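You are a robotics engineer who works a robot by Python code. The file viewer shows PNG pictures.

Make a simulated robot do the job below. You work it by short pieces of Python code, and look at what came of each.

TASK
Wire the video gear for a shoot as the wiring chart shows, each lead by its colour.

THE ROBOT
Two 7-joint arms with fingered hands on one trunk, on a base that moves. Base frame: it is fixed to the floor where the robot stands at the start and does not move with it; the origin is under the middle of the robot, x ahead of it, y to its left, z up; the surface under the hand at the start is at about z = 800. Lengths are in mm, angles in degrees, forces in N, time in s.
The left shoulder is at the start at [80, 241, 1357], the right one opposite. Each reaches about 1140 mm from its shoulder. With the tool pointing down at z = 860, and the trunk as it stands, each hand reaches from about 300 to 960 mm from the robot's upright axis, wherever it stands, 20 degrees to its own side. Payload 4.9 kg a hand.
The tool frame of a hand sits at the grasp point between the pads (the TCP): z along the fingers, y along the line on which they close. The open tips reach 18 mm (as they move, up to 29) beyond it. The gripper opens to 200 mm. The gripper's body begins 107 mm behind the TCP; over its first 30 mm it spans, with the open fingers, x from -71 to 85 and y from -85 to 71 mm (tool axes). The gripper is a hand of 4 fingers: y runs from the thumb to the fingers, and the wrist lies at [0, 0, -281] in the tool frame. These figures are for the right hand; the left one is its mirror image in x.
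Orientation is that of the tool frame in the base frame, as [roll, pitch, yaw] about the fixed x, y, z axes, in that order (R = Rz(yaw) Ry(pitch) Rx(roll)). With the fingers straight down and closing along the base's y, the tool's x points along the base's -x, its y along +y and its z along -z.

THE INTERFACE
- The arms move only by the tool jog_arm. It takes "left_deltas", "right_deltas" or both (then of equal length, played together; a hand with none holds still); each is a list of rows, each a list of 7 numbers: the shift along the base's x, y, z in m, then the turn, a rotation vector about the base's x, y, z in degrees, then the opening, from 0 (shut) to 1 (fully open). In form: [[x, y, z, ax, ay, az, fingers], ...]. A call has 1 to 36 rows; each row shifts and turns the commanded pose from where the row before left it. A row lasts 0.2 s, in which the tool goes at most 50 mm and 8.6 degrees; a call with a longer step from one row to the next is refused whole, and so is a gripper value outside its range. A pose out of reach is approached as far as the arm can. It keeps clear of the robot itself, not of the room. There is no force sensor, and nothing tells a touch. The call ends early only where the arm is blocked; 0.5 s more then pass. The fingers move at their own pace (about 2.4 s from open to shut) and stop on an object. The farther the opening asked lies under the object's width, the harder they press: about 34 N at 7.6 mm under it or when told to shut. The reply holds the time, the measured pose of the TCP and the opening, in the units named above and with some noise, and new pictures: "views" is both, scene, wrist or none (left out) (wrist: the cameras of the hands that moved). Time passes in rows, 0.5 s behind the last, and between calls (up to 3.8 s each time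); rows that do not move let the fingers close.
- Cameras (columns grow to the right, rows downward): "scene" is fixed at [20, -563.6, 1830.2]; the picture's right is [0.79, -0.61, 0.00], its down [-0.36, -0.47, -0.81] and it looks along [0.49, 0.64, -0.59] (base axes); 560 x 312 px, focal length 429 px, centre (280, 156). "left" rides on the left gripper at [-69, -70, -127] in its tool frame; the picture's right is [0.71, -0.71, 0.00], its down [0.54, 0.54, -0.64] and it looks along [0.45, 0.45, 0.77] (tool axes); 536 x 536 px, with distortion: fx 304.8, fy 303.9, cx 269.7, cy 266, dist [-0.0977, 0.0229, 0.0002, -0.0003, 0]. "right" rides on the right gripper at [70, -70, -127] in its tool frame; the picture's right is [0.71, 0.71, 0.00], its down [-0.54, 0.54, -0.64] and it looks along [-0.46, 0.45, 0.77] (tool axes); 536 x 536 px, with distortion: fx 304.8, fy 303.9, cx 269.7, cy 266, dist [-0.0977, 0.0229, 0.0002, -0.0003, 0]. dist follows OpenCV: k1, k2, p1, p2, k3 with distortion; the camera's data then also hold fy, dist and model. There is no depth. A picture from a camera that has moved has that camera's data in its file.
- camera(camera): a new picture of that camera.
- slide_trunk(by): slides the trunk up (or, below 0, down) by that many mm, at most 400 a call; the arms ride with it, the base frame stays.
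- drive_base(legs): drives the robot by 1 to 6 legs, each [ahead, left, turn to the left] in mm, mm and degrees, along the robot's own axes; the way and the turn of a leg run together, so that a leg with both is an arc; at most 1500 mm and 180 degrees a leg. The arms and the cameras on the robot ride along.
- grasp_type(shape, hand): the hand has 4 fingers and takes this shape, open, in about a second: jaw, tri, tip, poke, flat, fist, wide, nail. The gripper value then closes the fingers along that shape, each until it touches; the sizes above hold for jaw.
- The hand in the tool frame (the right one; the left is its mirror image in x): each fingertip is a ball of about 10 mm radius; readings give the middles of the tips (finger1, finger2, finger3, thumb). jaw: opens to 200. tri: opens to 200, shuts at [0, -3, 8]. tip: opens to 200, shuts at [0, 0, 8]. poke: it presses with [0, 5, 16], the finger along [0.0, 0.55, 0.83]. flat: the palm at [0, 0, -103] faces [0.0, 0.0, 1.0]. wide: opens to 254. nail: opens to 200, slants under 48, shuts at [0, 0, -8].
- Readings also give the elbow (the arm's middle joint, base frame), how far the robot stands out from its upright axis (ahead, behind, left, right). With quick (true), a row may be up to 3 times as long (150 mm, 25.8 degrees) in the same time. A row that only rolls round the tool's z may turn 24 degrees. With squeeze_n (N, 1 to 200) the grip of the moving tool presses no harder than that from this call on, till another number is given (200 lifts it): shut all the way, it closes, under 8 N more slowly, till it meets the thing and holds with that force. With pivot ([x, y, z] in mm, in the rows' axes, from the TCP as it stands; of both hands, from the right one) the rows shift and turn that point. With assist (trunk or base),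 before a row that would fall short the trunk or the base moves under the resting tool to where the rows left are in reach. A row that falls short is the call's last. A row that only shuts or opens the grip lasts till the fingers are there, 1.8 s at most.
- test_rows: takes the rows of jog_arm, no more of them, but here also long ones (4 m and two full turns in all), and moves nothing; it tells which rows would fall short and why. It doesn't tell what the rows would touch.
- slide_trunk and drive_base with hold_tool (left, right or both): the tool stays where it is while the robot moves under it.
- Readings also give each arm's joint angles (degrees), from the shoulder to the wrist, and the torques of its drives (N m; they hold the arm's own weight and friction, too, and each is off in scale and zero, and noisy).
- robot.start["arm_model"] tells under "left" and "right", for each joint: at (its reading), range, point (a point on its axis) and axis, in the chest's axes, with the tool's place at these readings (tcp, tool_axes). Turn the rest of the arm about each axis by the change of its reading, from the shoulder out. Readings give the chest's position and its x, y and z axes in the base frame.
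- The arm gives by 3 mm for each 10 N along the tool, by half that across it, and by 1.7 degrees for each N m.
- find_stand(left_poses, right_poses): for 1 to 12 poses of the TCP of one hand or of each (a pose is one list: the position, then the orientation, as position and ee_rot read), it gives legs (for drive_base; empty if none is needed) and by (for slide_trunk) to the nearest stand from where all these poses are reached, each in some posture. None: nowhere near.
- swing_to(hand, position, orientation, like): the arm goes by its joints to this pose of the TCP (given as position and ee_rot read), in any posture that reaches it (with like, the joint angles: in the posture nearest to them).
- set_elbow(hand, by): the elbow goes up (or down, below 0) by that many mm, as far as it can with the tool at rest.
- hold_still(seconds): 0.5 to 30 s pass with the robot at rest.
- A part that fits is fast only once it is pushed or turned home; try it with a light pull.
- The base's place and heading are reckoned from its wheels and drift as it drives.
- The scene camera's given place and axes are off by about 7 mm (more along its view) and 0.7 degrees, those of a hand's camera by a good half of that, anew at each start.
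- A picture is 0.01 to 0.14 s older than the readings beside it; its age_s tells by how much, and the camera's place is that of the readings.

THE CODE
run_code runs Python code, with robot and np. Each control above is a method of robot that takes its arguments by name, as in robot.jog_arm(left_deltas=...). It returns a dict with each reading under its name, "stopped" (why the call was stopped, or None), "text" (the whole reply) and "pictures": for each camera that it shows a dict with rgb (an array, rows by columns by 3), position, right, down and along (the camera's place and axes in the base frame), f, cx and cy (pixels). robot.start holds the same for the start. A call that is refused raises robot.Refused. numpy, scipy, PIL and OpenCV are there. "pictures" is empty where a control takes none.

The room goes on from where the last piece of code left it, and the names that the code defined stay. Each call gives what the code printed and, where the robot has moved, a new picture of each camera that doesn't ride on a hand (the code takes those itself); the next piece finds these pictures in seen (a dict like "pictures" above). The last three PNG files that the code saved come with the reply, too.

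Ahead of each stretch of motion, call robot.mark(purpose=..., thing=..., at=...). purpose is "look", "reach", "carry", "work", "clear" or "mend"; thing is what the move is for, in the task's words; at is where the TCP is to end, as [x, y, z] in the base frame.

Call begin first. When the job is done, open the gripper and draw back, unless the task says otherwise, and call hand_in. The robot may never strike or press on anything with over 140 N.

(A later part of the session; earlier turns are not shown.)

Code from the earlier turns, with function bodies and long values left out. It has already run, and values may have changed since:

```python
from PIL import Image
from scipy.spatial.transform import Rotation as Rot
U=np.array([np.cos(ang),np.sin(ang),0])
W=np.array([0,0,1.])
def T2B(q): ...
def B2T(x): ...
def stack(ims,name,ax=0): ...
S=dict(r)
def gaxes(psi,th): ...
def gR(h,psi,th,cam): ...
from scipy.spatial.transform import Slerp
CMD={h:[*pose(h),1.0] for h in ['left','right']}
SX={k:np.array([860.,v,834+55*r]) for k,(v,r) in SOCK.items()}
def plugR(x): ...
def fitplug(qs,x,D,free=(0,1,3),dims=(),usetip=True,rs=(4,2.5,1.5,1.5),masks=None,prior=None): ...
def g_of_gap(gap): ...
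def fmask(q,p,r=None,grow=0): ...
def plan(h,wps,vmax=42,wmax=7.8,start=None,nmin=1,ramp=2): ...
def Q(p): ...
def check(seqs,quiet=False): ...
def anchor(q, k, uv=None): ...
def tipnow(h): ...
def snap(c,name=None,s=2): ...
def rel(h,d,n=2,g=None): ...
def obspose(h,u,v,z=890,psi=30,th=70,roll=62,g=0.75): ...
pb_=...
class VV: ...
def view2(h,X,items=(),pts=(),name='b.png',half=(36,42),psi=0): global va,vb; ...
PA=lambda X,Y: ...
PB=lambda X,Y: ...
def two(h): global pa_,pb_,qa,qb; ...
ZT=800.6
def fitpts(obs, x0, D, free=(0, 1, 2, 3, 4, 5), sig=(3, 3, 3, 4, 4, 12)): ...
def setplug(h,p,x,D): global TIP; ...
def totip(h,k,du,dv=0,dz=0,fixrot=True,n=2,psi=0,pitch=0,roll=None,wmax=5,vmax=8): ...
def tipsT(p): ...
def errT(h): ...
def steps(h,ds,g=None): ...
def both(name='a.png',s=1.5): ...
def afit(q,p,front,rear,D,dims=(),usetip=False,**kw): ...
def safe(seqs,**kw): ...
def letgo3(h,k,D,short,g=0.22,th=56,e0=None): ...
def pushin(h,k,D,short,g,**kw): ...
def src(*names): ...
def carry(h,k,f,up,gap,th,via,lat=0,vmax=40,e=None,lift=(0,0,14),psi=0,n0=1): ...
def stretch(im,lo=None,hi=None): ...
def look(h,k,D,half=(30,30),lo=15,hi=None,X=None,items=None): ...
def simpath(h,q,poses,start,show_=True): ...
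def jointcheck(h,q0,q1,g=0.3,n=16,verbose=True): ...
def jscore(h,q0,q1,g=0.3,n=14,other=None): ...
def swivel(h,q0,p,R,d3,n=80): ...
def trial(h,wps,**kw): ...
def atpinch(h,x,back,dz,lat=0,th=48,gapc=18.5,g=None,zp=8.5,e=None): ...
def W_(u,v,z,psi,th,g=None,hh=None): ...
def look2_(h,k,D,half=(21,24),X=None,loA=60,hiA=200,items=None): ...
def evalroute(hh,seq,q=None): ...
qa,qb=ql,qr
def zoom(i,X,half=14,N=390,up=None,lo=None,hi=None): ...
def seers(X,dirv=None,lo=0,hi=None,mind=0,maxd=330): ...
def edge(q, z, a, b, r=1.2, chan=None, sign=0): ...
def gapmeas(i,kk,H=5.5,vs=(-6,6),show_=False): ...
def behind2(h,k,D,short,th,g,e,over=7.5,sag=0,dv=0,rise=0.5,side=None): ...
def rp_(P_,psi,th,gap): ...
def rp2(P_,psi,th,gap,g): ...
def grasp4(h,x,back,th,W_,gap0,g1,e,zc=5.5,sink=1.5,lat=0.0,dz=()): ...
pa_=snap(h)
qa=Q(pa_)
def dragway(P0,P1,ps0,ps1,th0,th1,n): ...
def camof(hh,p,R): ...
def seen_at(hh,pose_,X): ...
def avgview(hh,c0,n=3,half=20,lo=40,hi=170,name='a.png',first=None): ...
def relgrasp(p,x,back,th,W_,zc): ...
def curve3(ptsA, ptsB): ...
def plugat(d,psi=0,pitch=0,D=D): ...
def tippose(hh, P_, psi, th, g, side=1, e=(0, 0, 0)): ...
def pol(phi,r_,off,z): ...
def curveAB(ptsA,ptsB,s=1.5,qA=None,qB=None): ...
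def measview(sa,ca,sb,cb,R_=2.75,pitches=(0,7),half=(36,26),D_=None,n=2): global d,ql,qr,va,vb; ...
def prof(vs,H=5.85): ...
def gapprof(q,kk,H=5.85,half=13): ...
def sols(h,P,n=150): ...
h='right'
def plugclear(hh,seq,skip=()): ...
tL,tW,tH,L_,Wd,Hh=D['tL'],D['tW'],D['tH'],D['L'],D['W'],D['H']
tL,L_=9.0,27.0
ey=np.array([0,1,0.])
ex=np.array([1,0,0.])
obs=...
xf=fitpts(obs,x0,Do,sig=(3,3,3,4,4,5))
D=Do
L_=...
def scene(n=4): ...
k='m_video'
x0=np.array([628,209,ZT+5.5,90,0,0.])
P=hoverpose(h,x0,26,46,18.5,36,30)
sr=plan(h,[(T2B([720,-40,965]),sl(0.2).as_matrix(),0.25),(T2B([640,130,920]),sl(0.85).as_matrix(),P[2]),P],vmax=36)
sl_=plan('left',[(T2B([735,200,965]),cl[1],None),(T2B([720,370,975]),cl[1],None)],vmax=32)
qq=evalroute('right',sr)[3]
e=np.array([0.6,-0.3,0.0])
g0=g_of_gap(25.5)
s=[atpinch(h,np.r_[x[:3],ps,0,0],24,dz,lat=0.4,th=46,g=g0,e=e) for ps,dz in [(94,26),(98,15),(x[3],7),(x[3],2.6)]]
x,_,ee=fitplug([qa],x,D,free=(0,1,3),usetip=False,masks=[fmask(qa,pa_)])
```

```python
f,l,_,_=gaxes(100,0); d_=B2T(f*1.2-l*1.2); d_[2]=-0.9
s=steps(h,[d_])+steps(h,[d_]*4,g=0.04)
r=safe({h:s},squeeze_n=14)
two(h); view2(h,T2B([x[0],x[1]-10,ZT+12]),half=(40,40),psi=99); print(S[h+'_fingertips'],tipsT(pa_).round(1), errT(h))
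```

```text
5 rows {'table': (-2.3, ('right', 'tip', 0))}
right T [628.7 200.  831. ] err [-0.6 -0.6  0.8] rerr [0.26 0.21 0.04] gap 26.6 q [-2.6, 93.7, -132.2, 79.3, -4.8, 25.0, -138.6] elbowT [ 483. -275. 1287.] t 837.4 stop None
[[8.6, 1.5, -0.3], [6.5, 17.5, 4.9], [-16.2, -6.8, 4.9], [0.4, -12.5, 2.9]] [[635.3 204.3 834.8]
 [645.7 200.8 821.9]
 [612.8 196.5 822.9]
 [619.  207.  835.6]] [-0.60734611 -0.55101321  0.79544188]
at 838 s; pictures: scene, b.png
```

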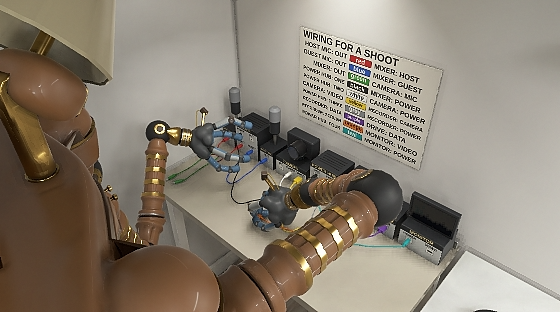

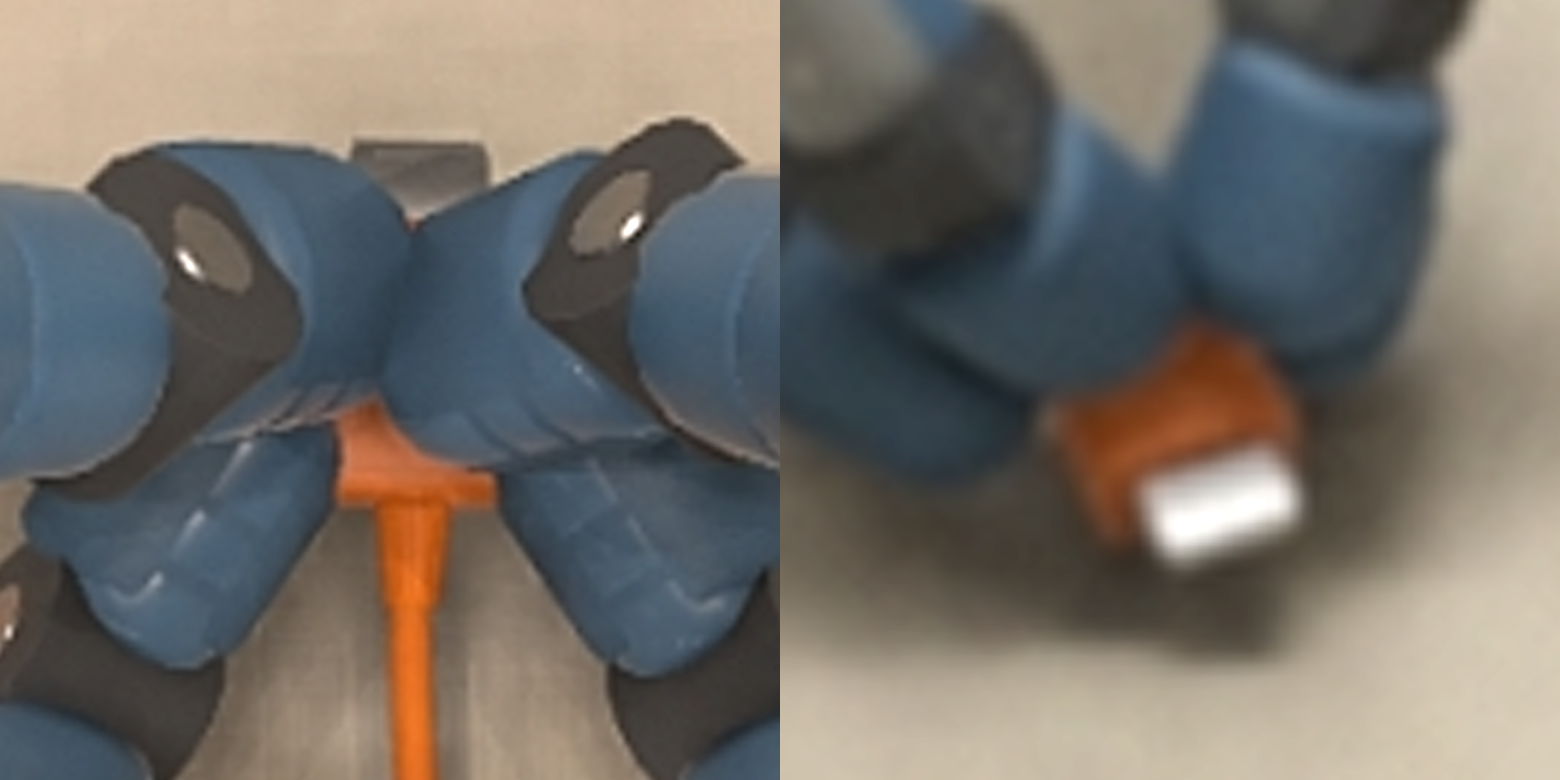

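```python
e=np.array([-0.8,0.0,0.2])
Rf=gR(h,0,46,'top'); R0=CMD[h][1]; sl=Slerp([0,1],Rot.from_matrix([R0,Rf]))
pf=T2B(SX[k]+[-43,0,13.3]-e)
sr=rel(h,(0,0,14),n=1)
sr+=plan(h,[(T2B([615,160,895]),sl(0.08).as_matrix(),None),(T2B([595,-20,930]),sl(0.4).as_matrix(),None),(T2B([650,-210,915]),sl(0.8).as_matrix(),None),(pf-U*50+W*18,Rf,None),(pf-U*12+W*3,Rf,None)],start=sr[-1],vmax=38)
sr+=[(pf-U*4+W*.5,Rf,0.04),(pf,Rf,0.04)]
Rl=CMD['left'][1]
for u_,v_,z_,ps,ro in [(765,-130,935,45,48),(765,-135,930,48,45),(760,-140,925,48,45)]:
    Po=obspose('left',u_,v_,z_,psi=ps,th=72,roll=ro,g=0.72); sl2=Slerp([0,1],Rot.from_matrix([Rl,Po[1]]))
    sl_=[CMD['left']]*4+plan('left',[(T2B([715,200,985]),sl2(0.4).as_matrix(),None),(T2B([725,-60,975]),sl2(0.9).as_matrix(),None),Po],vmax=32)
    n=max(len(sr),len(sl_)); b=check({'right':sr+[sr[-1]]*(n-len(sr)),'left':sl_+[sl_[-1]]*(n-len(sl_))})
    print(len(sr),len(sl_),plugclear('left',sl_),seen_at('left',Po,SX[k]),evalroute('left',sl_)[2])
print(np.array(evalroute(h,sr)[3]).round()[::2], plugclear(h,sr))
```

```text
check 22 rows ikerr 0.3 {'wall': (88.1, ('left', 'wrist', 0)), 'back': (157.7, ('left', 'tip', 21)), 'table': (20.9, ('right', 'tip', 0)), 'dev': (18.2, ('left', 'rec', 'tip', 21)), 'arms': (43.3, ('tip', 'palm', 21))} {'right': [30.0, 100.0, -134.0, 98.0, 24.0, -37.0, -116.0], 'left': [-0.0, 9.0, -11.0, 111.0, 30.0, -53.0, 158.0]}
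21 22 (np.float64(16.3), 'tip', 'r_screen', 21) (array([ 745.,   -8., 1037.]), array([280., 190.]), 370) 14
check 22 rows ikerr 0.3 {'wall': (88.1, ('left', 'wrist', 0)), 'back': (154.0, ('left', 'tip', 21)), 'table': (20.9, ('right', 'tip', 0)), 'dev': (14.5, ('left', 'rec', 'tip', 21)), 'arms': (40.5, ('tip', 'palm', 21))} {'right': [30.0, 100.0, -134.0, 98.0, 24.0, -37.0, -116.0], 'left': [0.0, 10.0, -10.0, 110.0, 34.0, -54.0, 151.0]}
21 22 (np.float64(19.9), 'tip', 'r_screen', 21) (array([ 750.,  -15., 1036.]), array([278., 181.]), 362) 21
check 22 rows ikerr 0.3 {'wall': (88.1, ('left', 'wrist', 0)), 'back': (157.9, ('right', 'tip', 21)), 'table': (20.9, ('right', 'tip', 0)), 'dev': (18.9, ('right', 'mon', 'tip', 21)), 'arms': (34.2, ('tip', 'palm', 21))} {'right': [30.0, 100.0, -134.0, 98.0, 24.0, -37.0, -116.0], 'left': [-0.0, 9.0, -11.0, 110.0, 34.0, -53.0, 151.0]}
21 22 (np.float64(18.6), 'dip', 'r_screen', 21) (array([ 745.,  -20., 1031.]), array([277., 174.]), 357) 21
[[  -3.   95. -132.   79.   -5.   25. -138.]
 [   3.  101. -132.   92.   -2.   16. -134.]
 [  12.  106. -132.  106.    1.    3. -132.]
 [  21.  109. -131.  117.    3.   -9. -129.]
 [  29.  109. -130.  124.    5.  -20. -126.]
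 [  35.  108. -130.  127.    7.  -29. -122.]
 [  39.  107. -130.  127.   11.  -38. -118.]
 [  38.  105. -131.  120.   15.  -41. -115.]
 [  35.  103. -132.  110.   20.  -42. -114.]
 [  31.  100. -133.  101.   23.  -38. -115.]
 [  30.  100. -134.   98.   24.  -37. -116.]] (np.float64(38.0), 'mid', 'm_power', 20)
at 838 s; pictures: none, as the robot has not moved
```

```python
Po=obspose('left',760,-138,928,psi=47,th=72,roll=46,g=0.72); sl2=Slerp([0,1],Rot.from_matrix([Rl,Po[1]]))
sl_=[CMD['left']]*4+plan('left',[(T2B([715,200,985]),sl2(0.4).as_matrix(),None),(T2B([725,-60,975]),sl2(0.9).as_matrix(),None),Po],vmax=33)
robot.mark(purpose='carry',thing='orange lead plug to monitor video',at=pf.round().tolist())
r=safe({'right':sr,'left':sl_})
two(h); both(); print(S['right_fingertips'])
view2(h,T2B(SX[k]+[-20,0,0]),half=(32,30))
```

```text
22 rows {}
right T [ 812.8 -299.8  854.2] err [-1.7  0.4  0.9] rerr [ 0.22 -0.36  0.16] gap 26.4 q [32.5, 98.1, -130.6, 100.2, 23.6, -39.1, -118.8] elbowT [ 390. -529. 1321.] t 843.5 stop None
left T [ 760.3 -136.7  927.1] err [ 0.3  1.3 -0.9] rerr [-0.1   0.25  0.09] gap 142.4 q [-1.2, 8.2, -9.9, 111.5, 32.1, -53.4, 153.5] elbowT [220. 199. 851.] t 843.5 stop None
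[[8.6, 1.5, -0.3], [6.5, 17.5, 4.9], [-17.0, -7.1, 5.1], [0.4, -12.5, 2.9]]
at 844 s; pictures: scene, a.png, b.png
```

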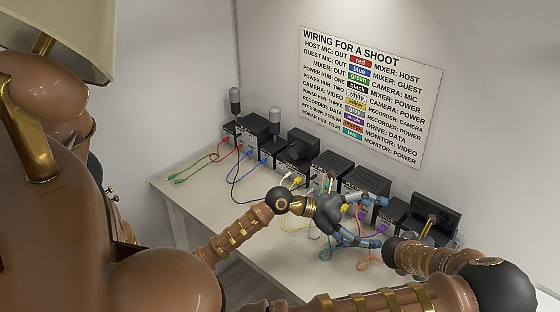

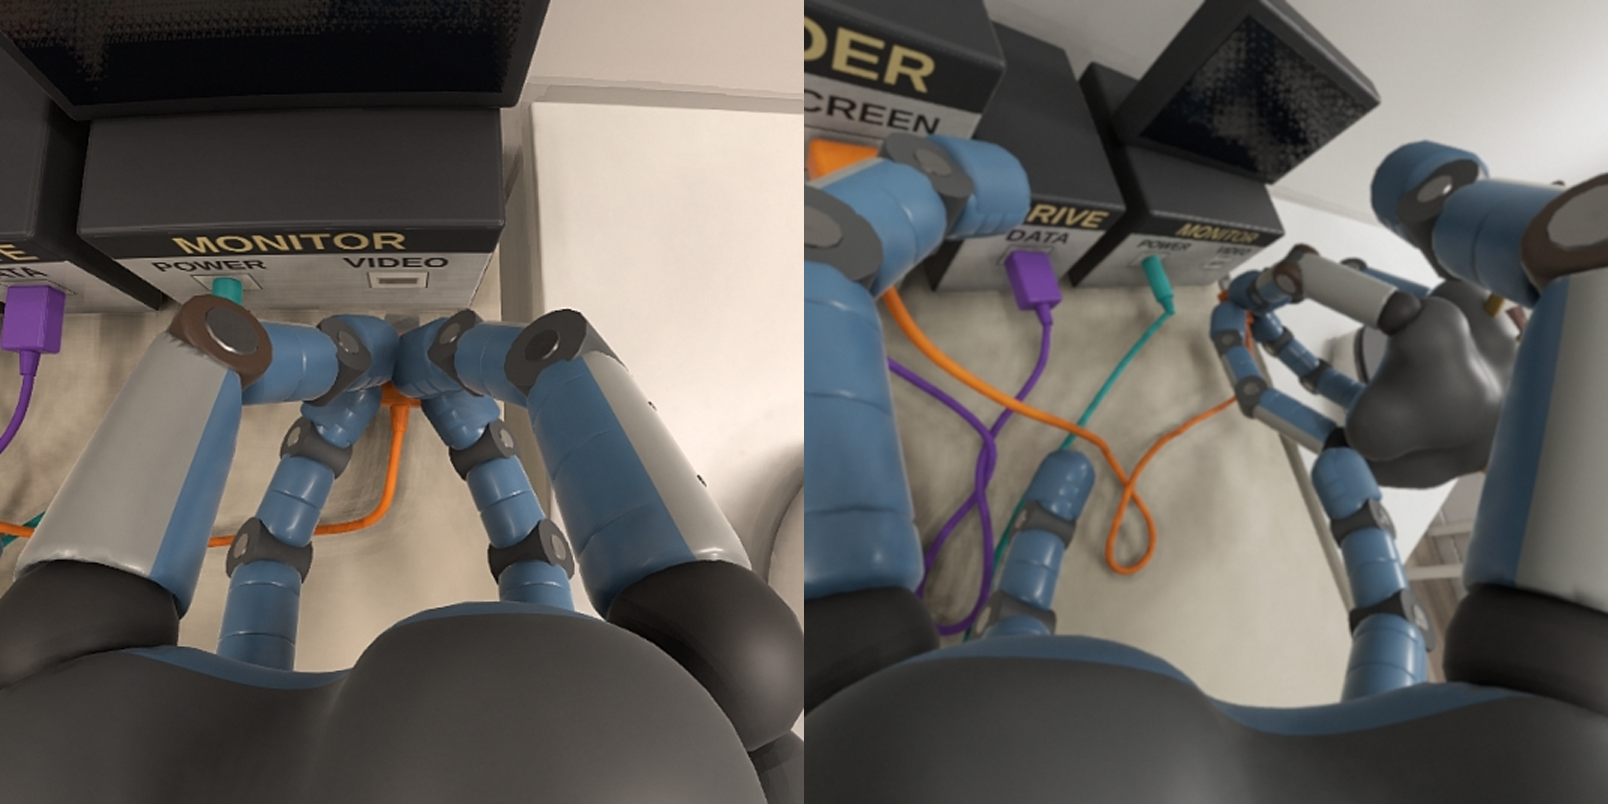

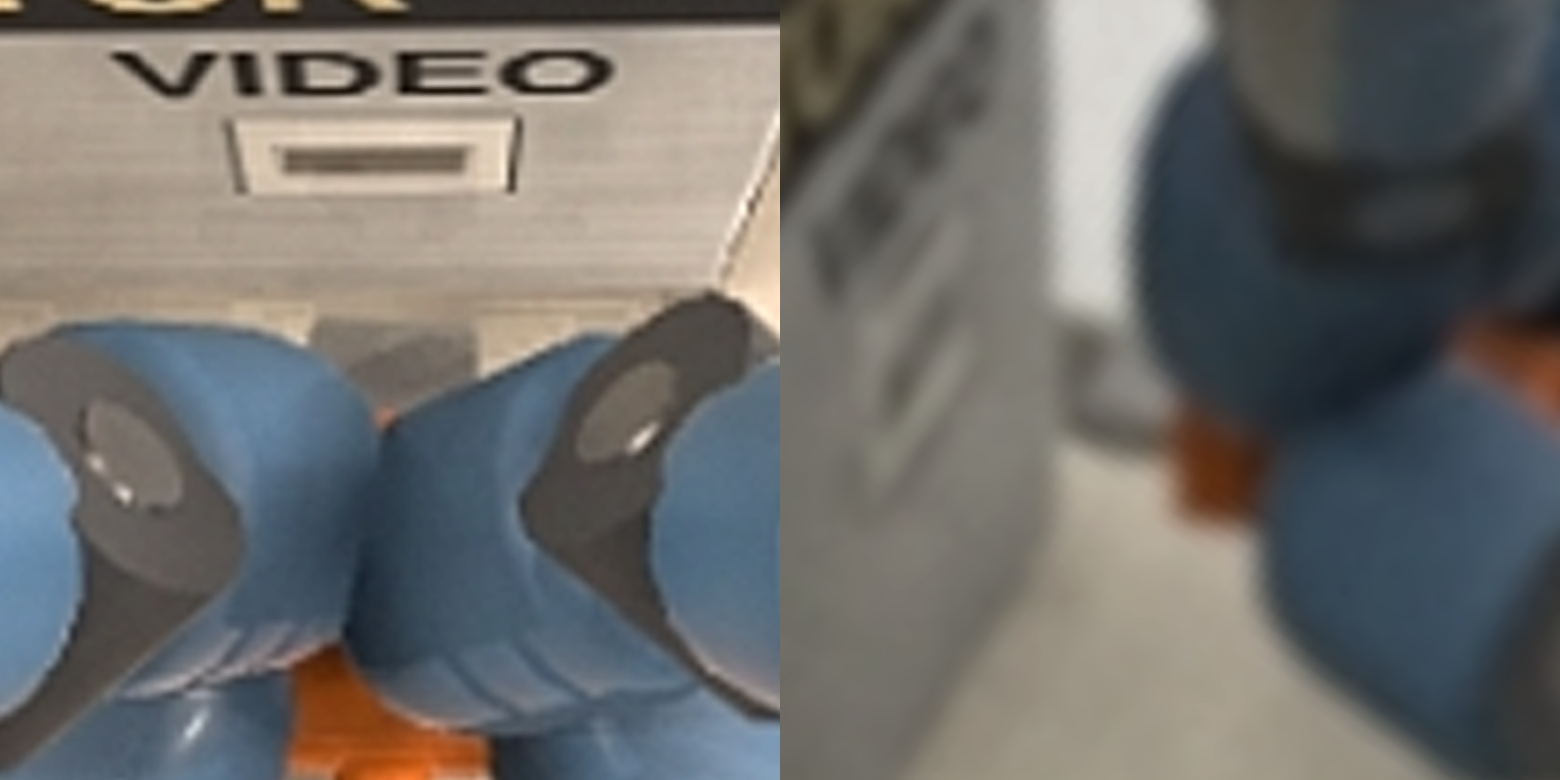

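```python
def avgq(q,p,hh,n=4):
    q=dict(q); q['rgb']=np.mean([snap(hh)['rgb'].astype(float) for _ in range(n)]+[p['rgb'].astype(float)],0).round().astype(np.uint8); return q
ql=anchor(qa,k,PA(374,159)); qb2=avgq(qb,pb_,'left'); qr=anchor(qb2,k,PB(915,355))
va=VV(ql,T2B(SX[k]+[-34,-1,0]),26,up=gaxes(0,0)[0]); vb=VV(qr,T2B(SX[k]+[-15,0,0]),22)
def plate(k): return (np.r_[SX[k],0,0,0],dict(L=0.01,W=24,H=18.6,tL=0.01,tW=15,tH=5.5))
g3=vb.img(gain=False); st=lambda im:stretch(im,np.percentile(g3,8),np.percentile(g3,90))
stack([va.img(),st(g3)],'a.png',1); stack([va.img([plate(k)]),st(vb.img([plate(k)],gain=False))],'b.png',1)
```

```text
anchor m_video [2.22 0.3 ] 1.0
anchor m_video [0.99 0.39] 1.0
at 846 s; pictures: a.png, b.png
```

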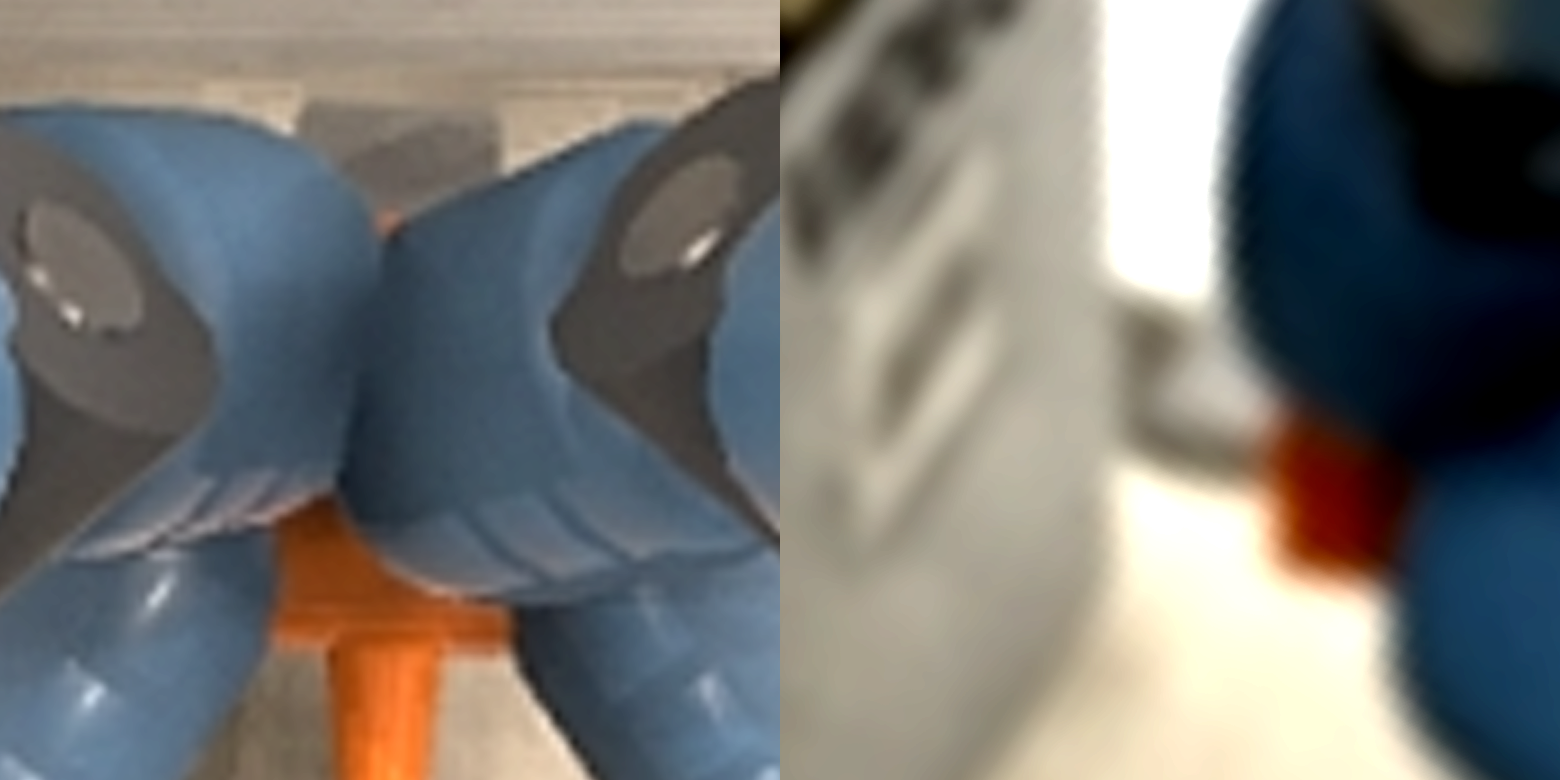

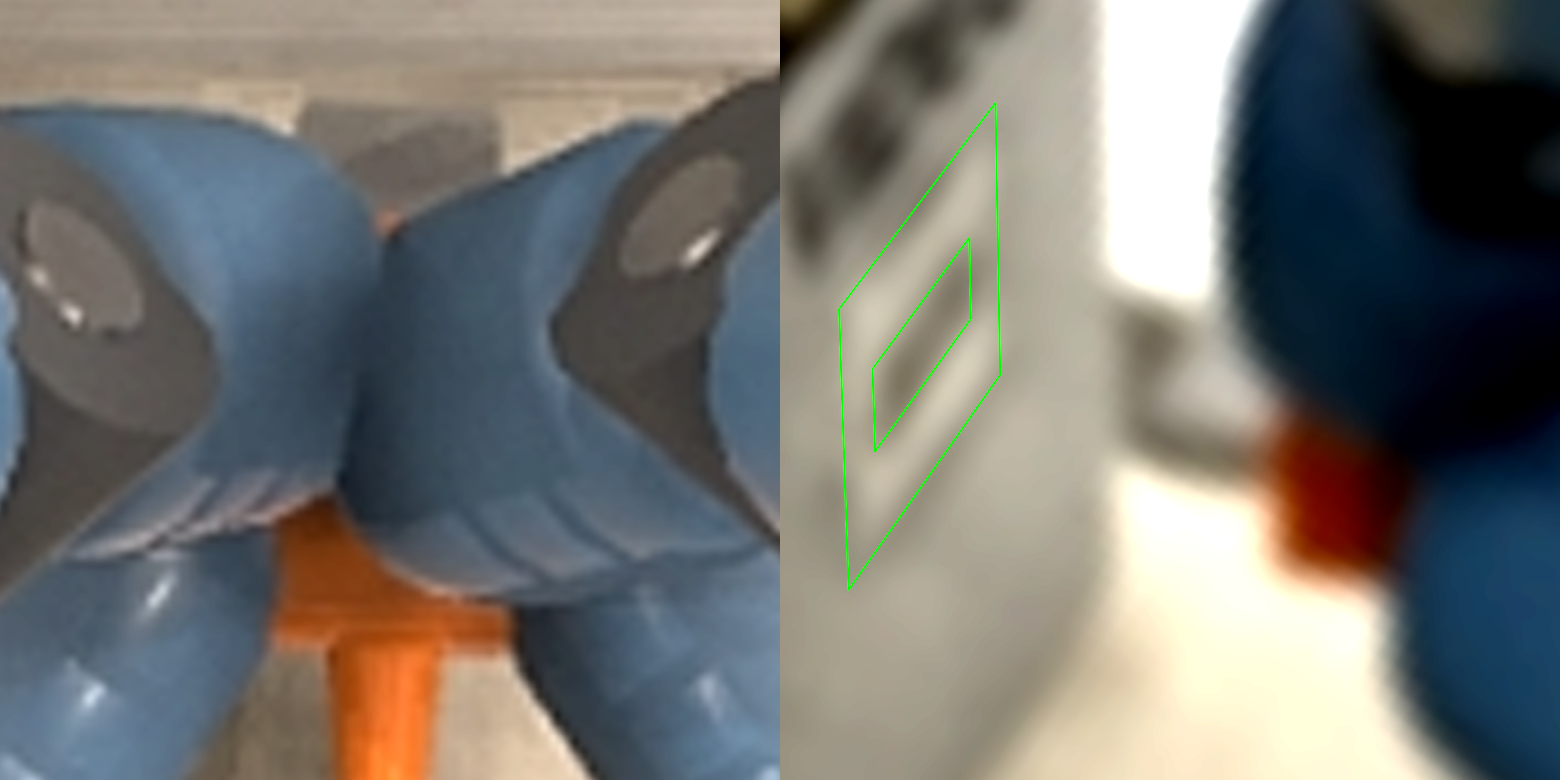

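```python
obs=[(ql,PA(301,100),[tL,tW/2,tH/2]),(ql,PA(501,108),[tL,-tW/2,tH/2]),(ql,PA(388,212),[0,0,Hh/2],ey),
     (ql,PA(385,660),[-L_,0,0],ex),(ql,PA(382,770),[-L_-9,0,0],ex),(ql,PA(300,644),[-L_,6,-Hh/2],ey),(ql,PA(480,654),[-L_,-6,-Hh/2],ey),
     (qr,PB(1262,440),[0,Wd/2,Hh/2]),(qr,PB(1275,580),[0,Wd/2,-Hh/2]),(qr,PB(1350,598),[-4,Wd/2,-Hh/2],ex),
     (qr,PB(1115,455),[tL,tW/2,-tH/2]),(qr,PB(1220,485),[3,tW/2,-tH/2],ex)]
x0=np.r_[SX[k]+[-24,-1,0],0,0,0]
xf=fitpts(obs,x0,D,sig=(3,3,3,4,6,5)); print((xf-np.r_[SX[k],0,0,0]).round(1))
stack([va.img([(xf,D)]),st(vb.img([(xf,D)],gain=False))],'a.png',1)
vb4=VV(qr,T2B(SX[k]+[-45,0,0]),50); va4=VV(ql,T2B(SX[k]+[-55,-1,0]),40,up=gaxes(0,0)[0])
xl=xf.copy(); stack([va4.img([(xf,D)],[T2B(xf[:3])-plugR(xf)[:,0]*d_ for d_ in (27,37,47)]),vb4.img([(xf,D)],[T2B(xf[:3])-plugR(xf)[:,0]*d_ for d_ in (27,37,47)])],'b.png',1)
```

```text
Traceback (most recent call last):
  File "code437", line 2, in <module>
    (ql,PA(385,660),[-L_,0,0],ex),(ql,PA(382,770),[-L_-9,0,0],ex),(ql,PA(300,644),[-L_,6,-Hh/2],ey),(ql,PA(480,654),[-L_,-6,-Hh/2],ey),
                     ^^^
TypeError: bad operand type for unary -: 'list'
at 846 s; pictures: none, as the robot has not moved
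```

```python
L_=D['L']
obs=[(ql,PA(301,100),[tL,tW/2,tH/2]),(ql,PA(501,108),[tL,-tW/2,tH/2]),(ql,PA(388,212),[0,0,Hh/2],ey),
     (ql,PA(385,660),[-L_,0,0],ex),(ql,PA(382,770),[-L_-9,0,0],ex),(ql,PA(300,644),[-L_,6,-Hh/2],ey),(ql,PA(480,654),[-L_,-6,-Hh/2],ey),
     (qr,PB(1262,440),[0,Wd/2,Hh/2]),(qr,PB(1275,580),[0,Wd/2,-Hh/2]),(qr,PB(1350,598),[-4,Wd/2,-Hh/2],ex),
     (qr,PB(1115,455),[tL,tW/2,-tH/2]),(qr,PB(1220,485),[3,tW/2,-tH/2],ex)]
x0=np.r_[SX[k]+[-24,-1,0],0,0,0]
xf=fitpts(obs,x0,D,sig=(3,3,3,4,6,5)); print((xf-np.r_[SX[k],0,0,0]).round(1))
stack([va.img([(xf,D)]),st(vb.img([(xf,D)],gain=False))],'a.png',1)
vb4=VV(qr,T2B(SX[k]+[-45,0,0]),40); va4=VV(ql,T2B(SX[k]+[-55,-1,0]),40,up=gaxes(0,0)[0])
pp=[T2B(xf[:3])-plugR(xf)[:,0]*d_ for d_ in (27,37,47)]
stack([va4.img([(xf,D)],pp),vb4.img([(xf,D)],pp)],'b.png',1)
```

```text
res px [-0.2  0.   0.4 -0.8  0.8  0.1  0.2  0.2 -0.4  0.6 -0.5 -0.2 -0.4  0.  -0.2  1.2  0.2] sd [0.1 0.2 0.3 0.3 1.4 2.5]
[-23.7  -1.7   0.3  -2.1   0.1  -6. ]
at 846 s; pictures: a.png, b.png
```

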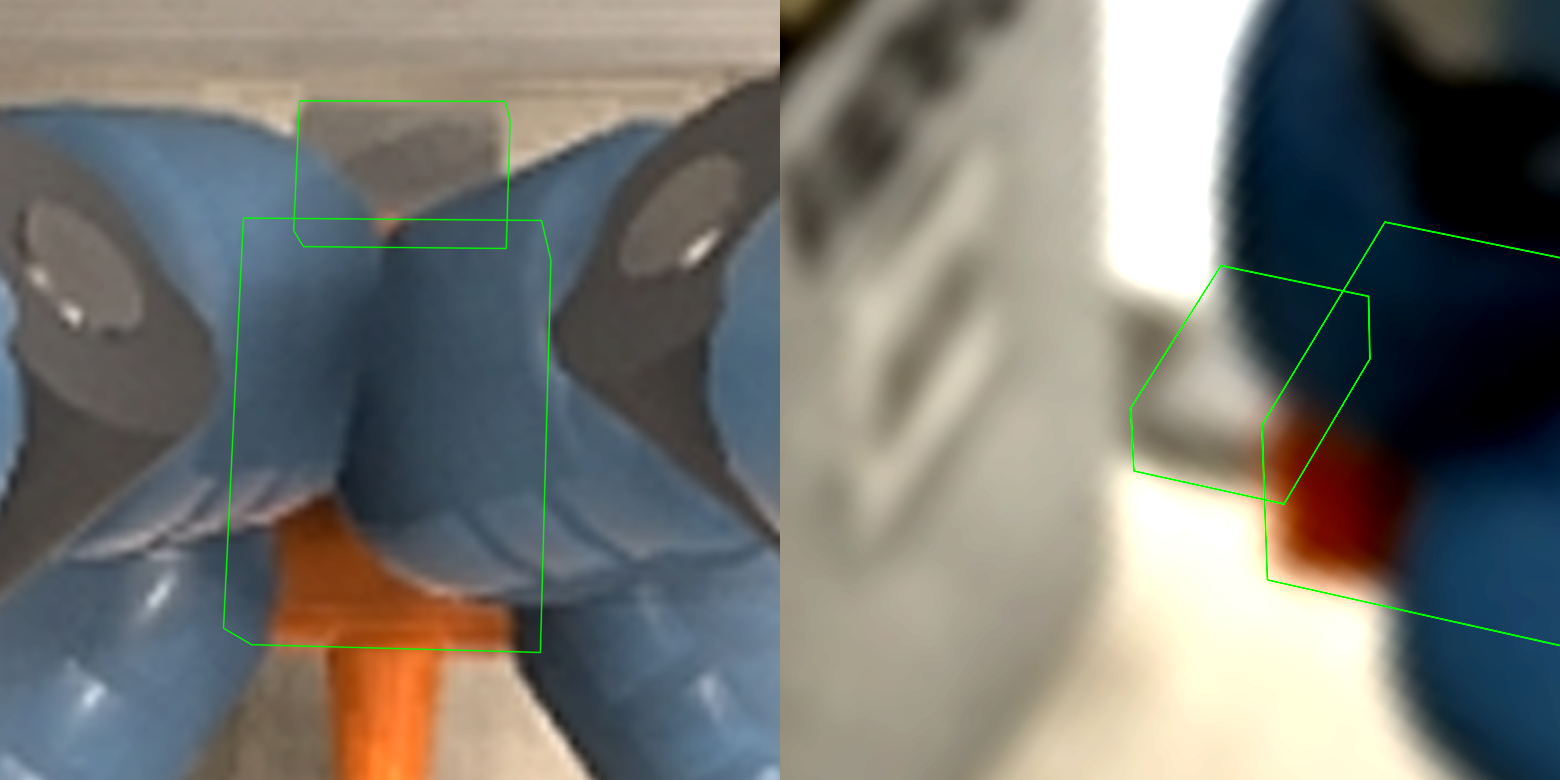

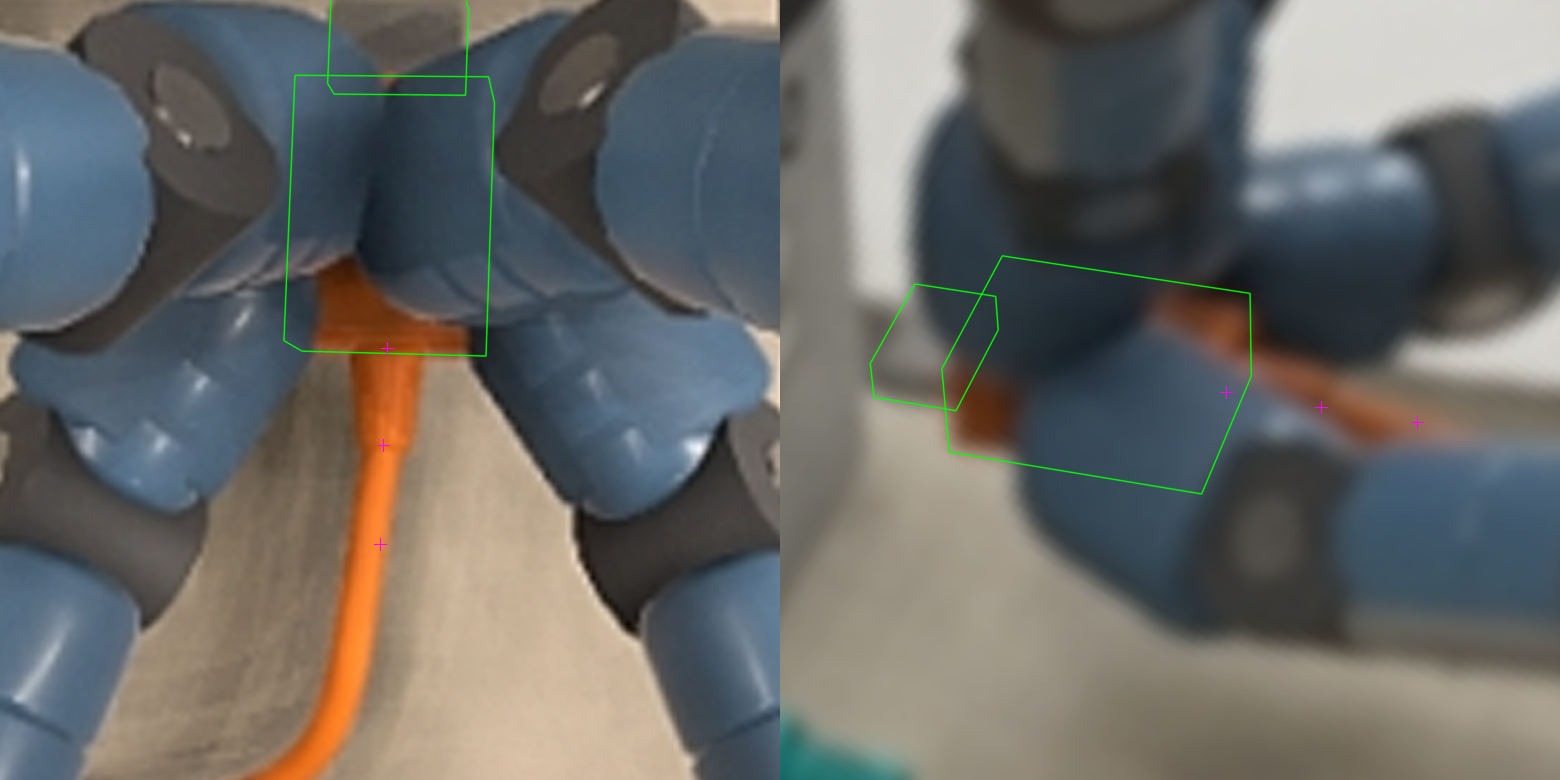

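```python
obs2=obs+[(qr,vb4.src(1321-780,399),[-37,0,0],ex)]
xf=fitpts(obs2,x0,D,sig=(3,3,3,4,6,1.0)); print((xf-np.r_[SX[k],0,0,0]).round(1))
setplug(h,pa_,xf,D)
print(tipnow(h)-np.r_[SX[k],0,0,0])
# the camera was anchored by 2 px: carry that offset over
off=B2T(ql['position'])-B2T(qa['position']); print(off.round(2))
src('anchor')
```

```text
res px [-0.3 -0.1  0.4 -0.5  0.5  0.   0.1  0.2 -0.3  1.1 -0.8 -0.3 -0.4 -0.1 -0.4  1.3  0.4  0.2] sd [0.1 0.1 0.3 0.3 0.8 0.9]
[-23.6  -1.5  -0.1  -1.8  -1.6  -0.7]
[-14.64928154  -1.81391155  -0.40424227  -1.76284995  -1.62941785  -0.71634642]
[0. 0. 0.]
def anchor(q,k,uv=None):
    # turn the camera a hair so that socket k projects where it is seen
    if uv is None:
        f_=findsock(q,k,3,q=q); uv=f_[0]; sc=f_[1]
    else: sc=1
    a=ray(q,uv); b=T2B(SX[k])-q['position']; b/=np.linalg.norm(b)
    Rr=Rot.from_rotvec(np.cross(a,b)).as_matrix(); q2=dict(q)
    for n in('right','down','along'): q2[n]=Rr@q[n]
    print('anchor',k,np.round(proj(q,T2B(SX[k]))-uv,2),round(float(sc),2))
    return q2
at 846 s; pictures: none, as the robot has not moved
```

```python
robot.mark(purpose='carry',thing='orange lead plug to monitor video',at=T2B(SX[k]+[-32,1,13]).round().tolist())
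r=safe({h:totip(h,k,-2.4,dz=0.1,roll=0,n=3)})
two(h); qb2=avgq(qb,pb_,'left'); print(S['right_fingertips'])
va=VV(qa,T2B(SX[k]+[-9,0,0]),19,up=gaxes(0,0)[0]); vb=VV(qb2,T2B(SX[k]+[-7,0,0]),19)
g3=vb.img(gain=False); st=lambda im:stretch(im,np.percentile(g3,15),np.percentile(g3,88))
stack([va.img(),st(g3)],'a.png',1)
```

```text
3 rows {'dev': (6.8, ('right', 'mon', 'tip', 2))}
right T [ 823.8 -300.8  853.4] err [-2.5 -1.3  0.4] rerr [ 0.29  0.03 -0.22] gap 26.4 q [32.9, 96.9, -130.1, 98.3, 21.2, -37.0, -118.9] elbowT [ 388. -530. 1311.] t 847.2 stop None
[[8.6, 1.5, -0.3], [6.5, 17.5, 4.9], [-17.0, -7.1, 5.1], [0.4, -12.5, 2.9]]
at 848 s; pictures: scene, a.png
```

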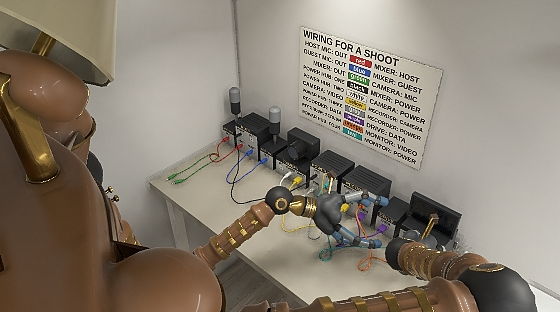

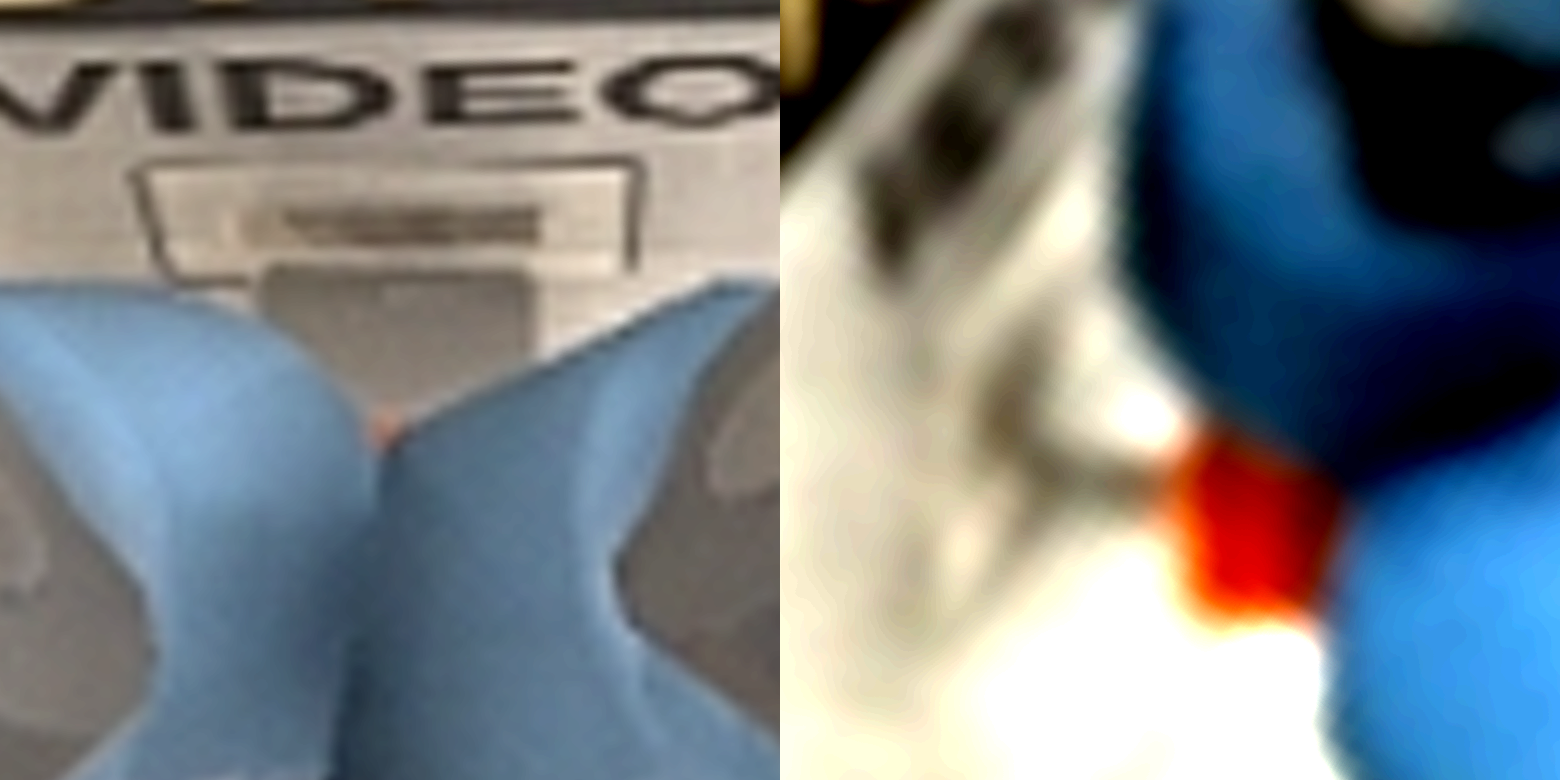

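```python
ql=anchor(qa,k,PA(393,222)); qr=anchor(qb2,k,PB(1016,380))
vb3=VV(qr,T2B(SX[k]+[-7,0,0]),19); va3=VV(ql,T2B(SX[k]+[-9,0,0]),19,up=gaxes(0,0)[0])
its=[(np.r_[SX[k]+[-12.0,0,0],0,0,0],D),plate(k)]
g3=vb3.img(gain=False); st=lambda im:stretch(im,np.percentile(g3,12),np.percentile(g3,98))
stack([st(g3),st(vb3.img(its,gain=False))],'a.png',1)
Image.fromarray(va3.img(its)).save('b.png')
```

```text
anchor m_video [-0.23 -0.59] 1.0
anchor m_video [1.13 0.33] 1.0
at 848 s; pictures: a.png, b.png
```

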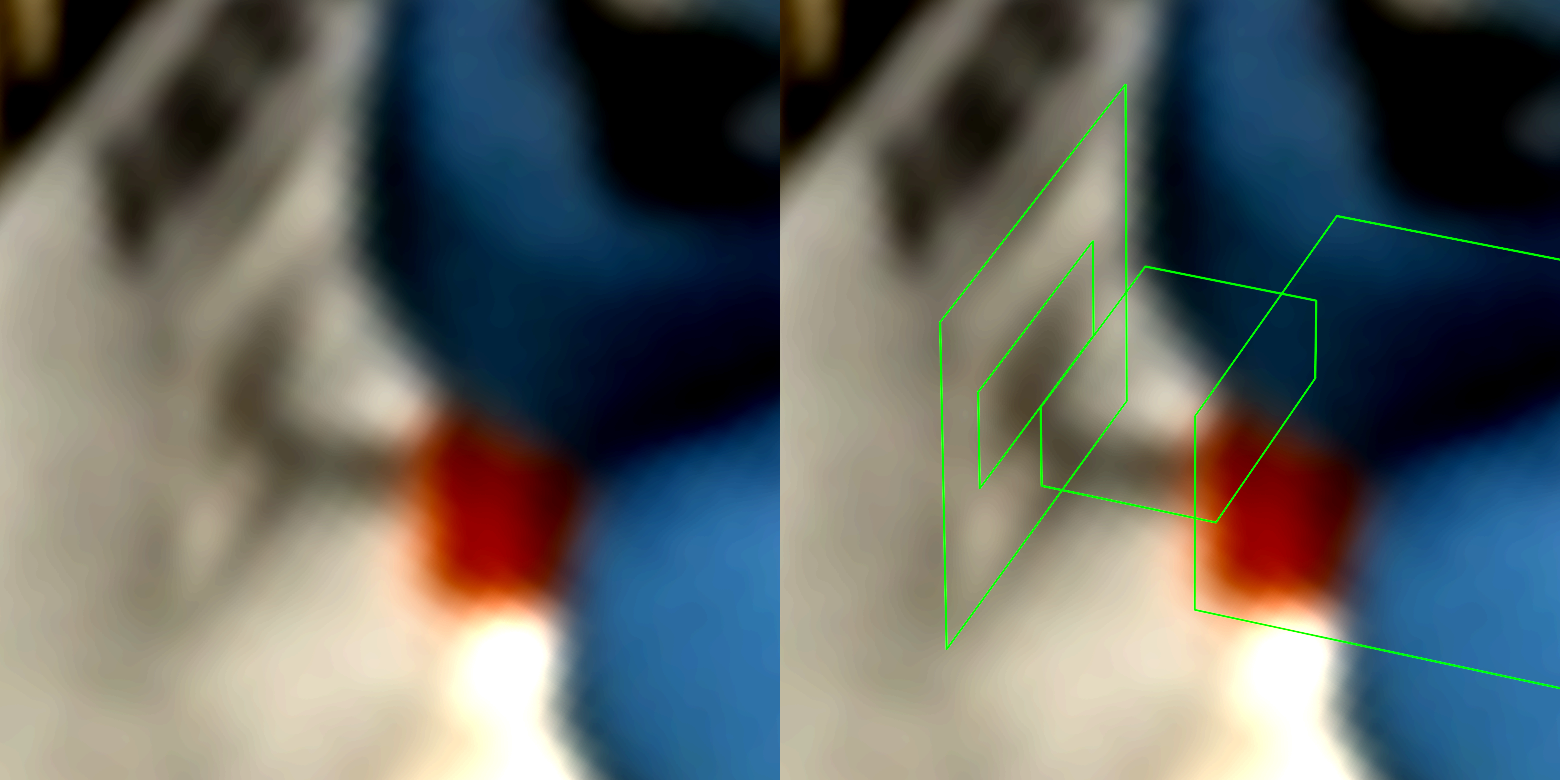

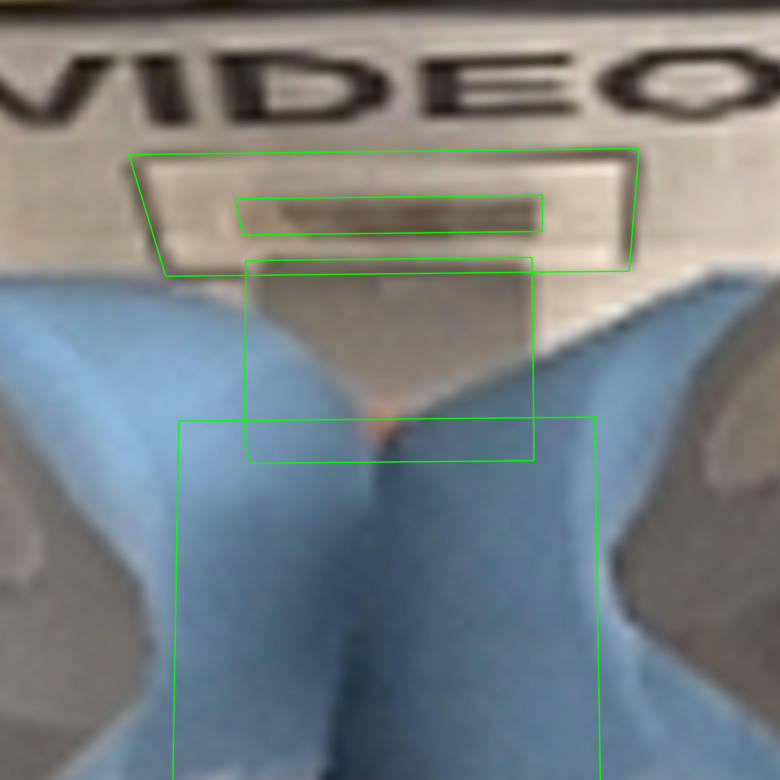

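```python
robot.mark(purpose='work',thing='orange lead plug into monitor video',at=T2B(SX[k]+[-21,1,13]).round().tolist())
r=safe({h:steps(h,[(2,0.1,0.1),(4.2,0.0,0.1),(6.5,-0.1,0.1),(9,-0.2,0.1)])})
two(h); view2(h,T2B(SX[k]+[-9,0,0]),half=(19,19)); print(S['right_fingertips'],errT(h))
```

```text
4 rows {'dev': (-2.2, ('right', 'mon', 'tip', 3))}
right T [ 829.4 -298.8  854. ] err [-5.8  0.9  0.9] rerr [ 0.29  0.03 -0.12] gap 26.4 q [32.2, 97.1, -130.4, 97.1, 22.1, -36.2, -119.3] elbowT [ 392. -527. 1312.] t 849.0 stop None
[[6.0, 0.8, 0.3], [6.5, 17.5, 4.9], [-17.0, -6.9, 5.4], [0.4, -12.5, 2.9]] [-5.84766695  0.86262828  0.8748355 ]
at 849 s; pictures: scene, b.png
```

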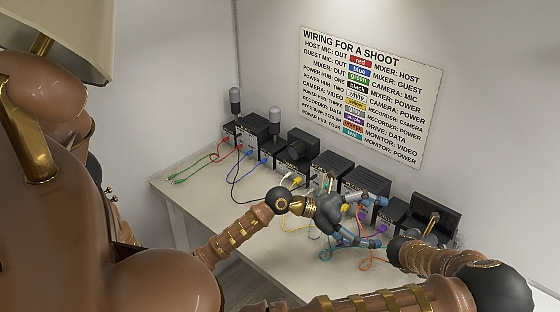

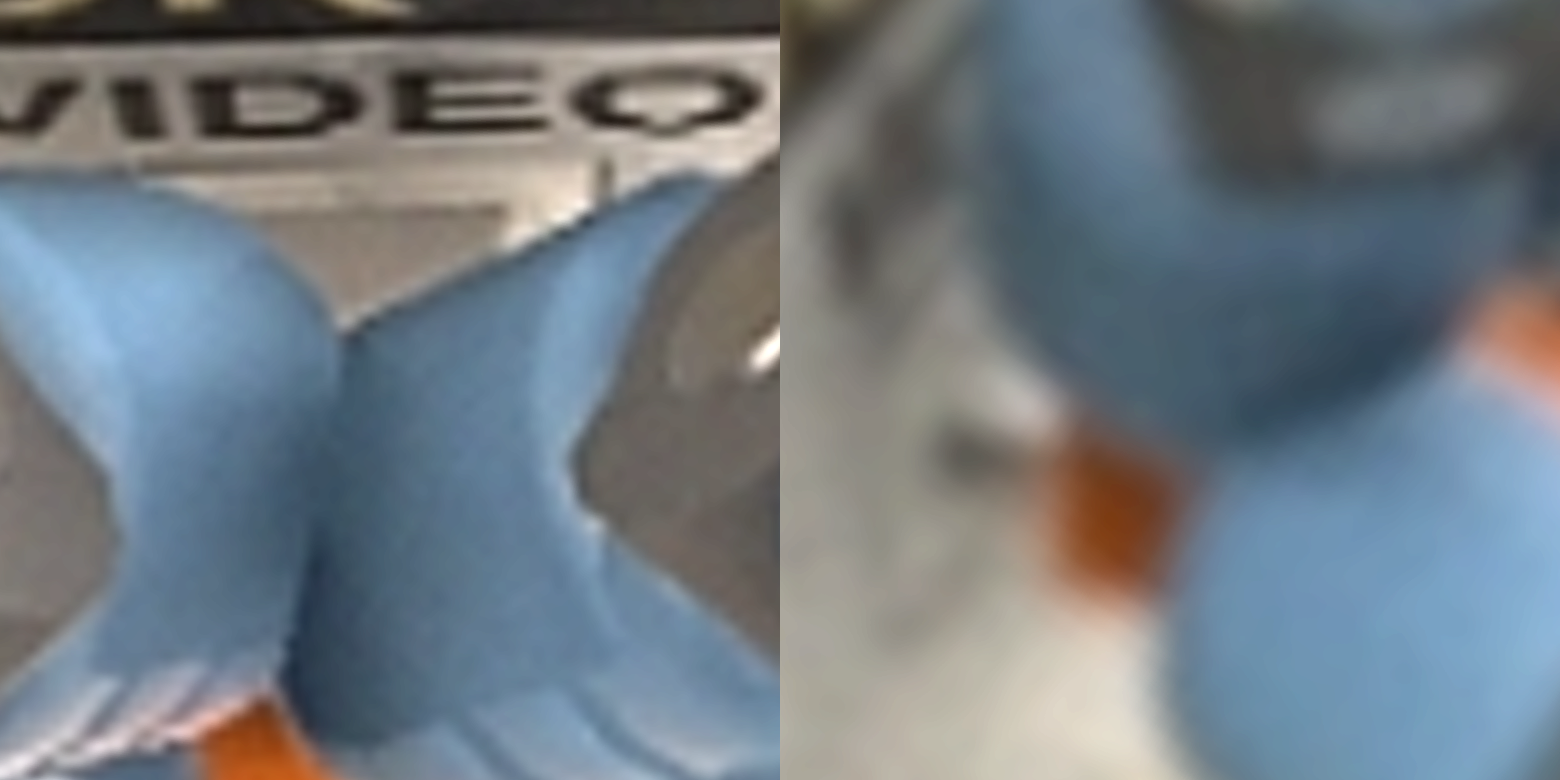

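```python
r=safe({h:steps(h,[(2,-0.3,0.2),(4,-0.6,0.4),(6,-0.8,0.5)])})
two(h); view2(h,T2B(SX[k]+[-9,0,0]),half=(19,19)); print(S['right_fingertips'],errT(h))
```

```text
3 rows {'dev': (-8.2, ('right', 'mon', 'tip', 2))}
right T [ 837.8 -301.   854.2] err [-3.5 -0.5  0.6] rerr [0.19 0.17 0.08] gap 26.7 q [31.6, 97.1, -130.6, 95.9, 22.8, -35.2, -119.6] elbowT [ 394. -522. 1314.] t 852.2 stop None
[[7.1, 0.2, -0.8], [4.7, 17.2, 3.9], [-16.2, -7.1, 4.5], [0.4, -12.5, 2.9]] [-3.49230567 -0.49095894  0.5748355 ]
at 852 s; pictures: scene, b.png
```

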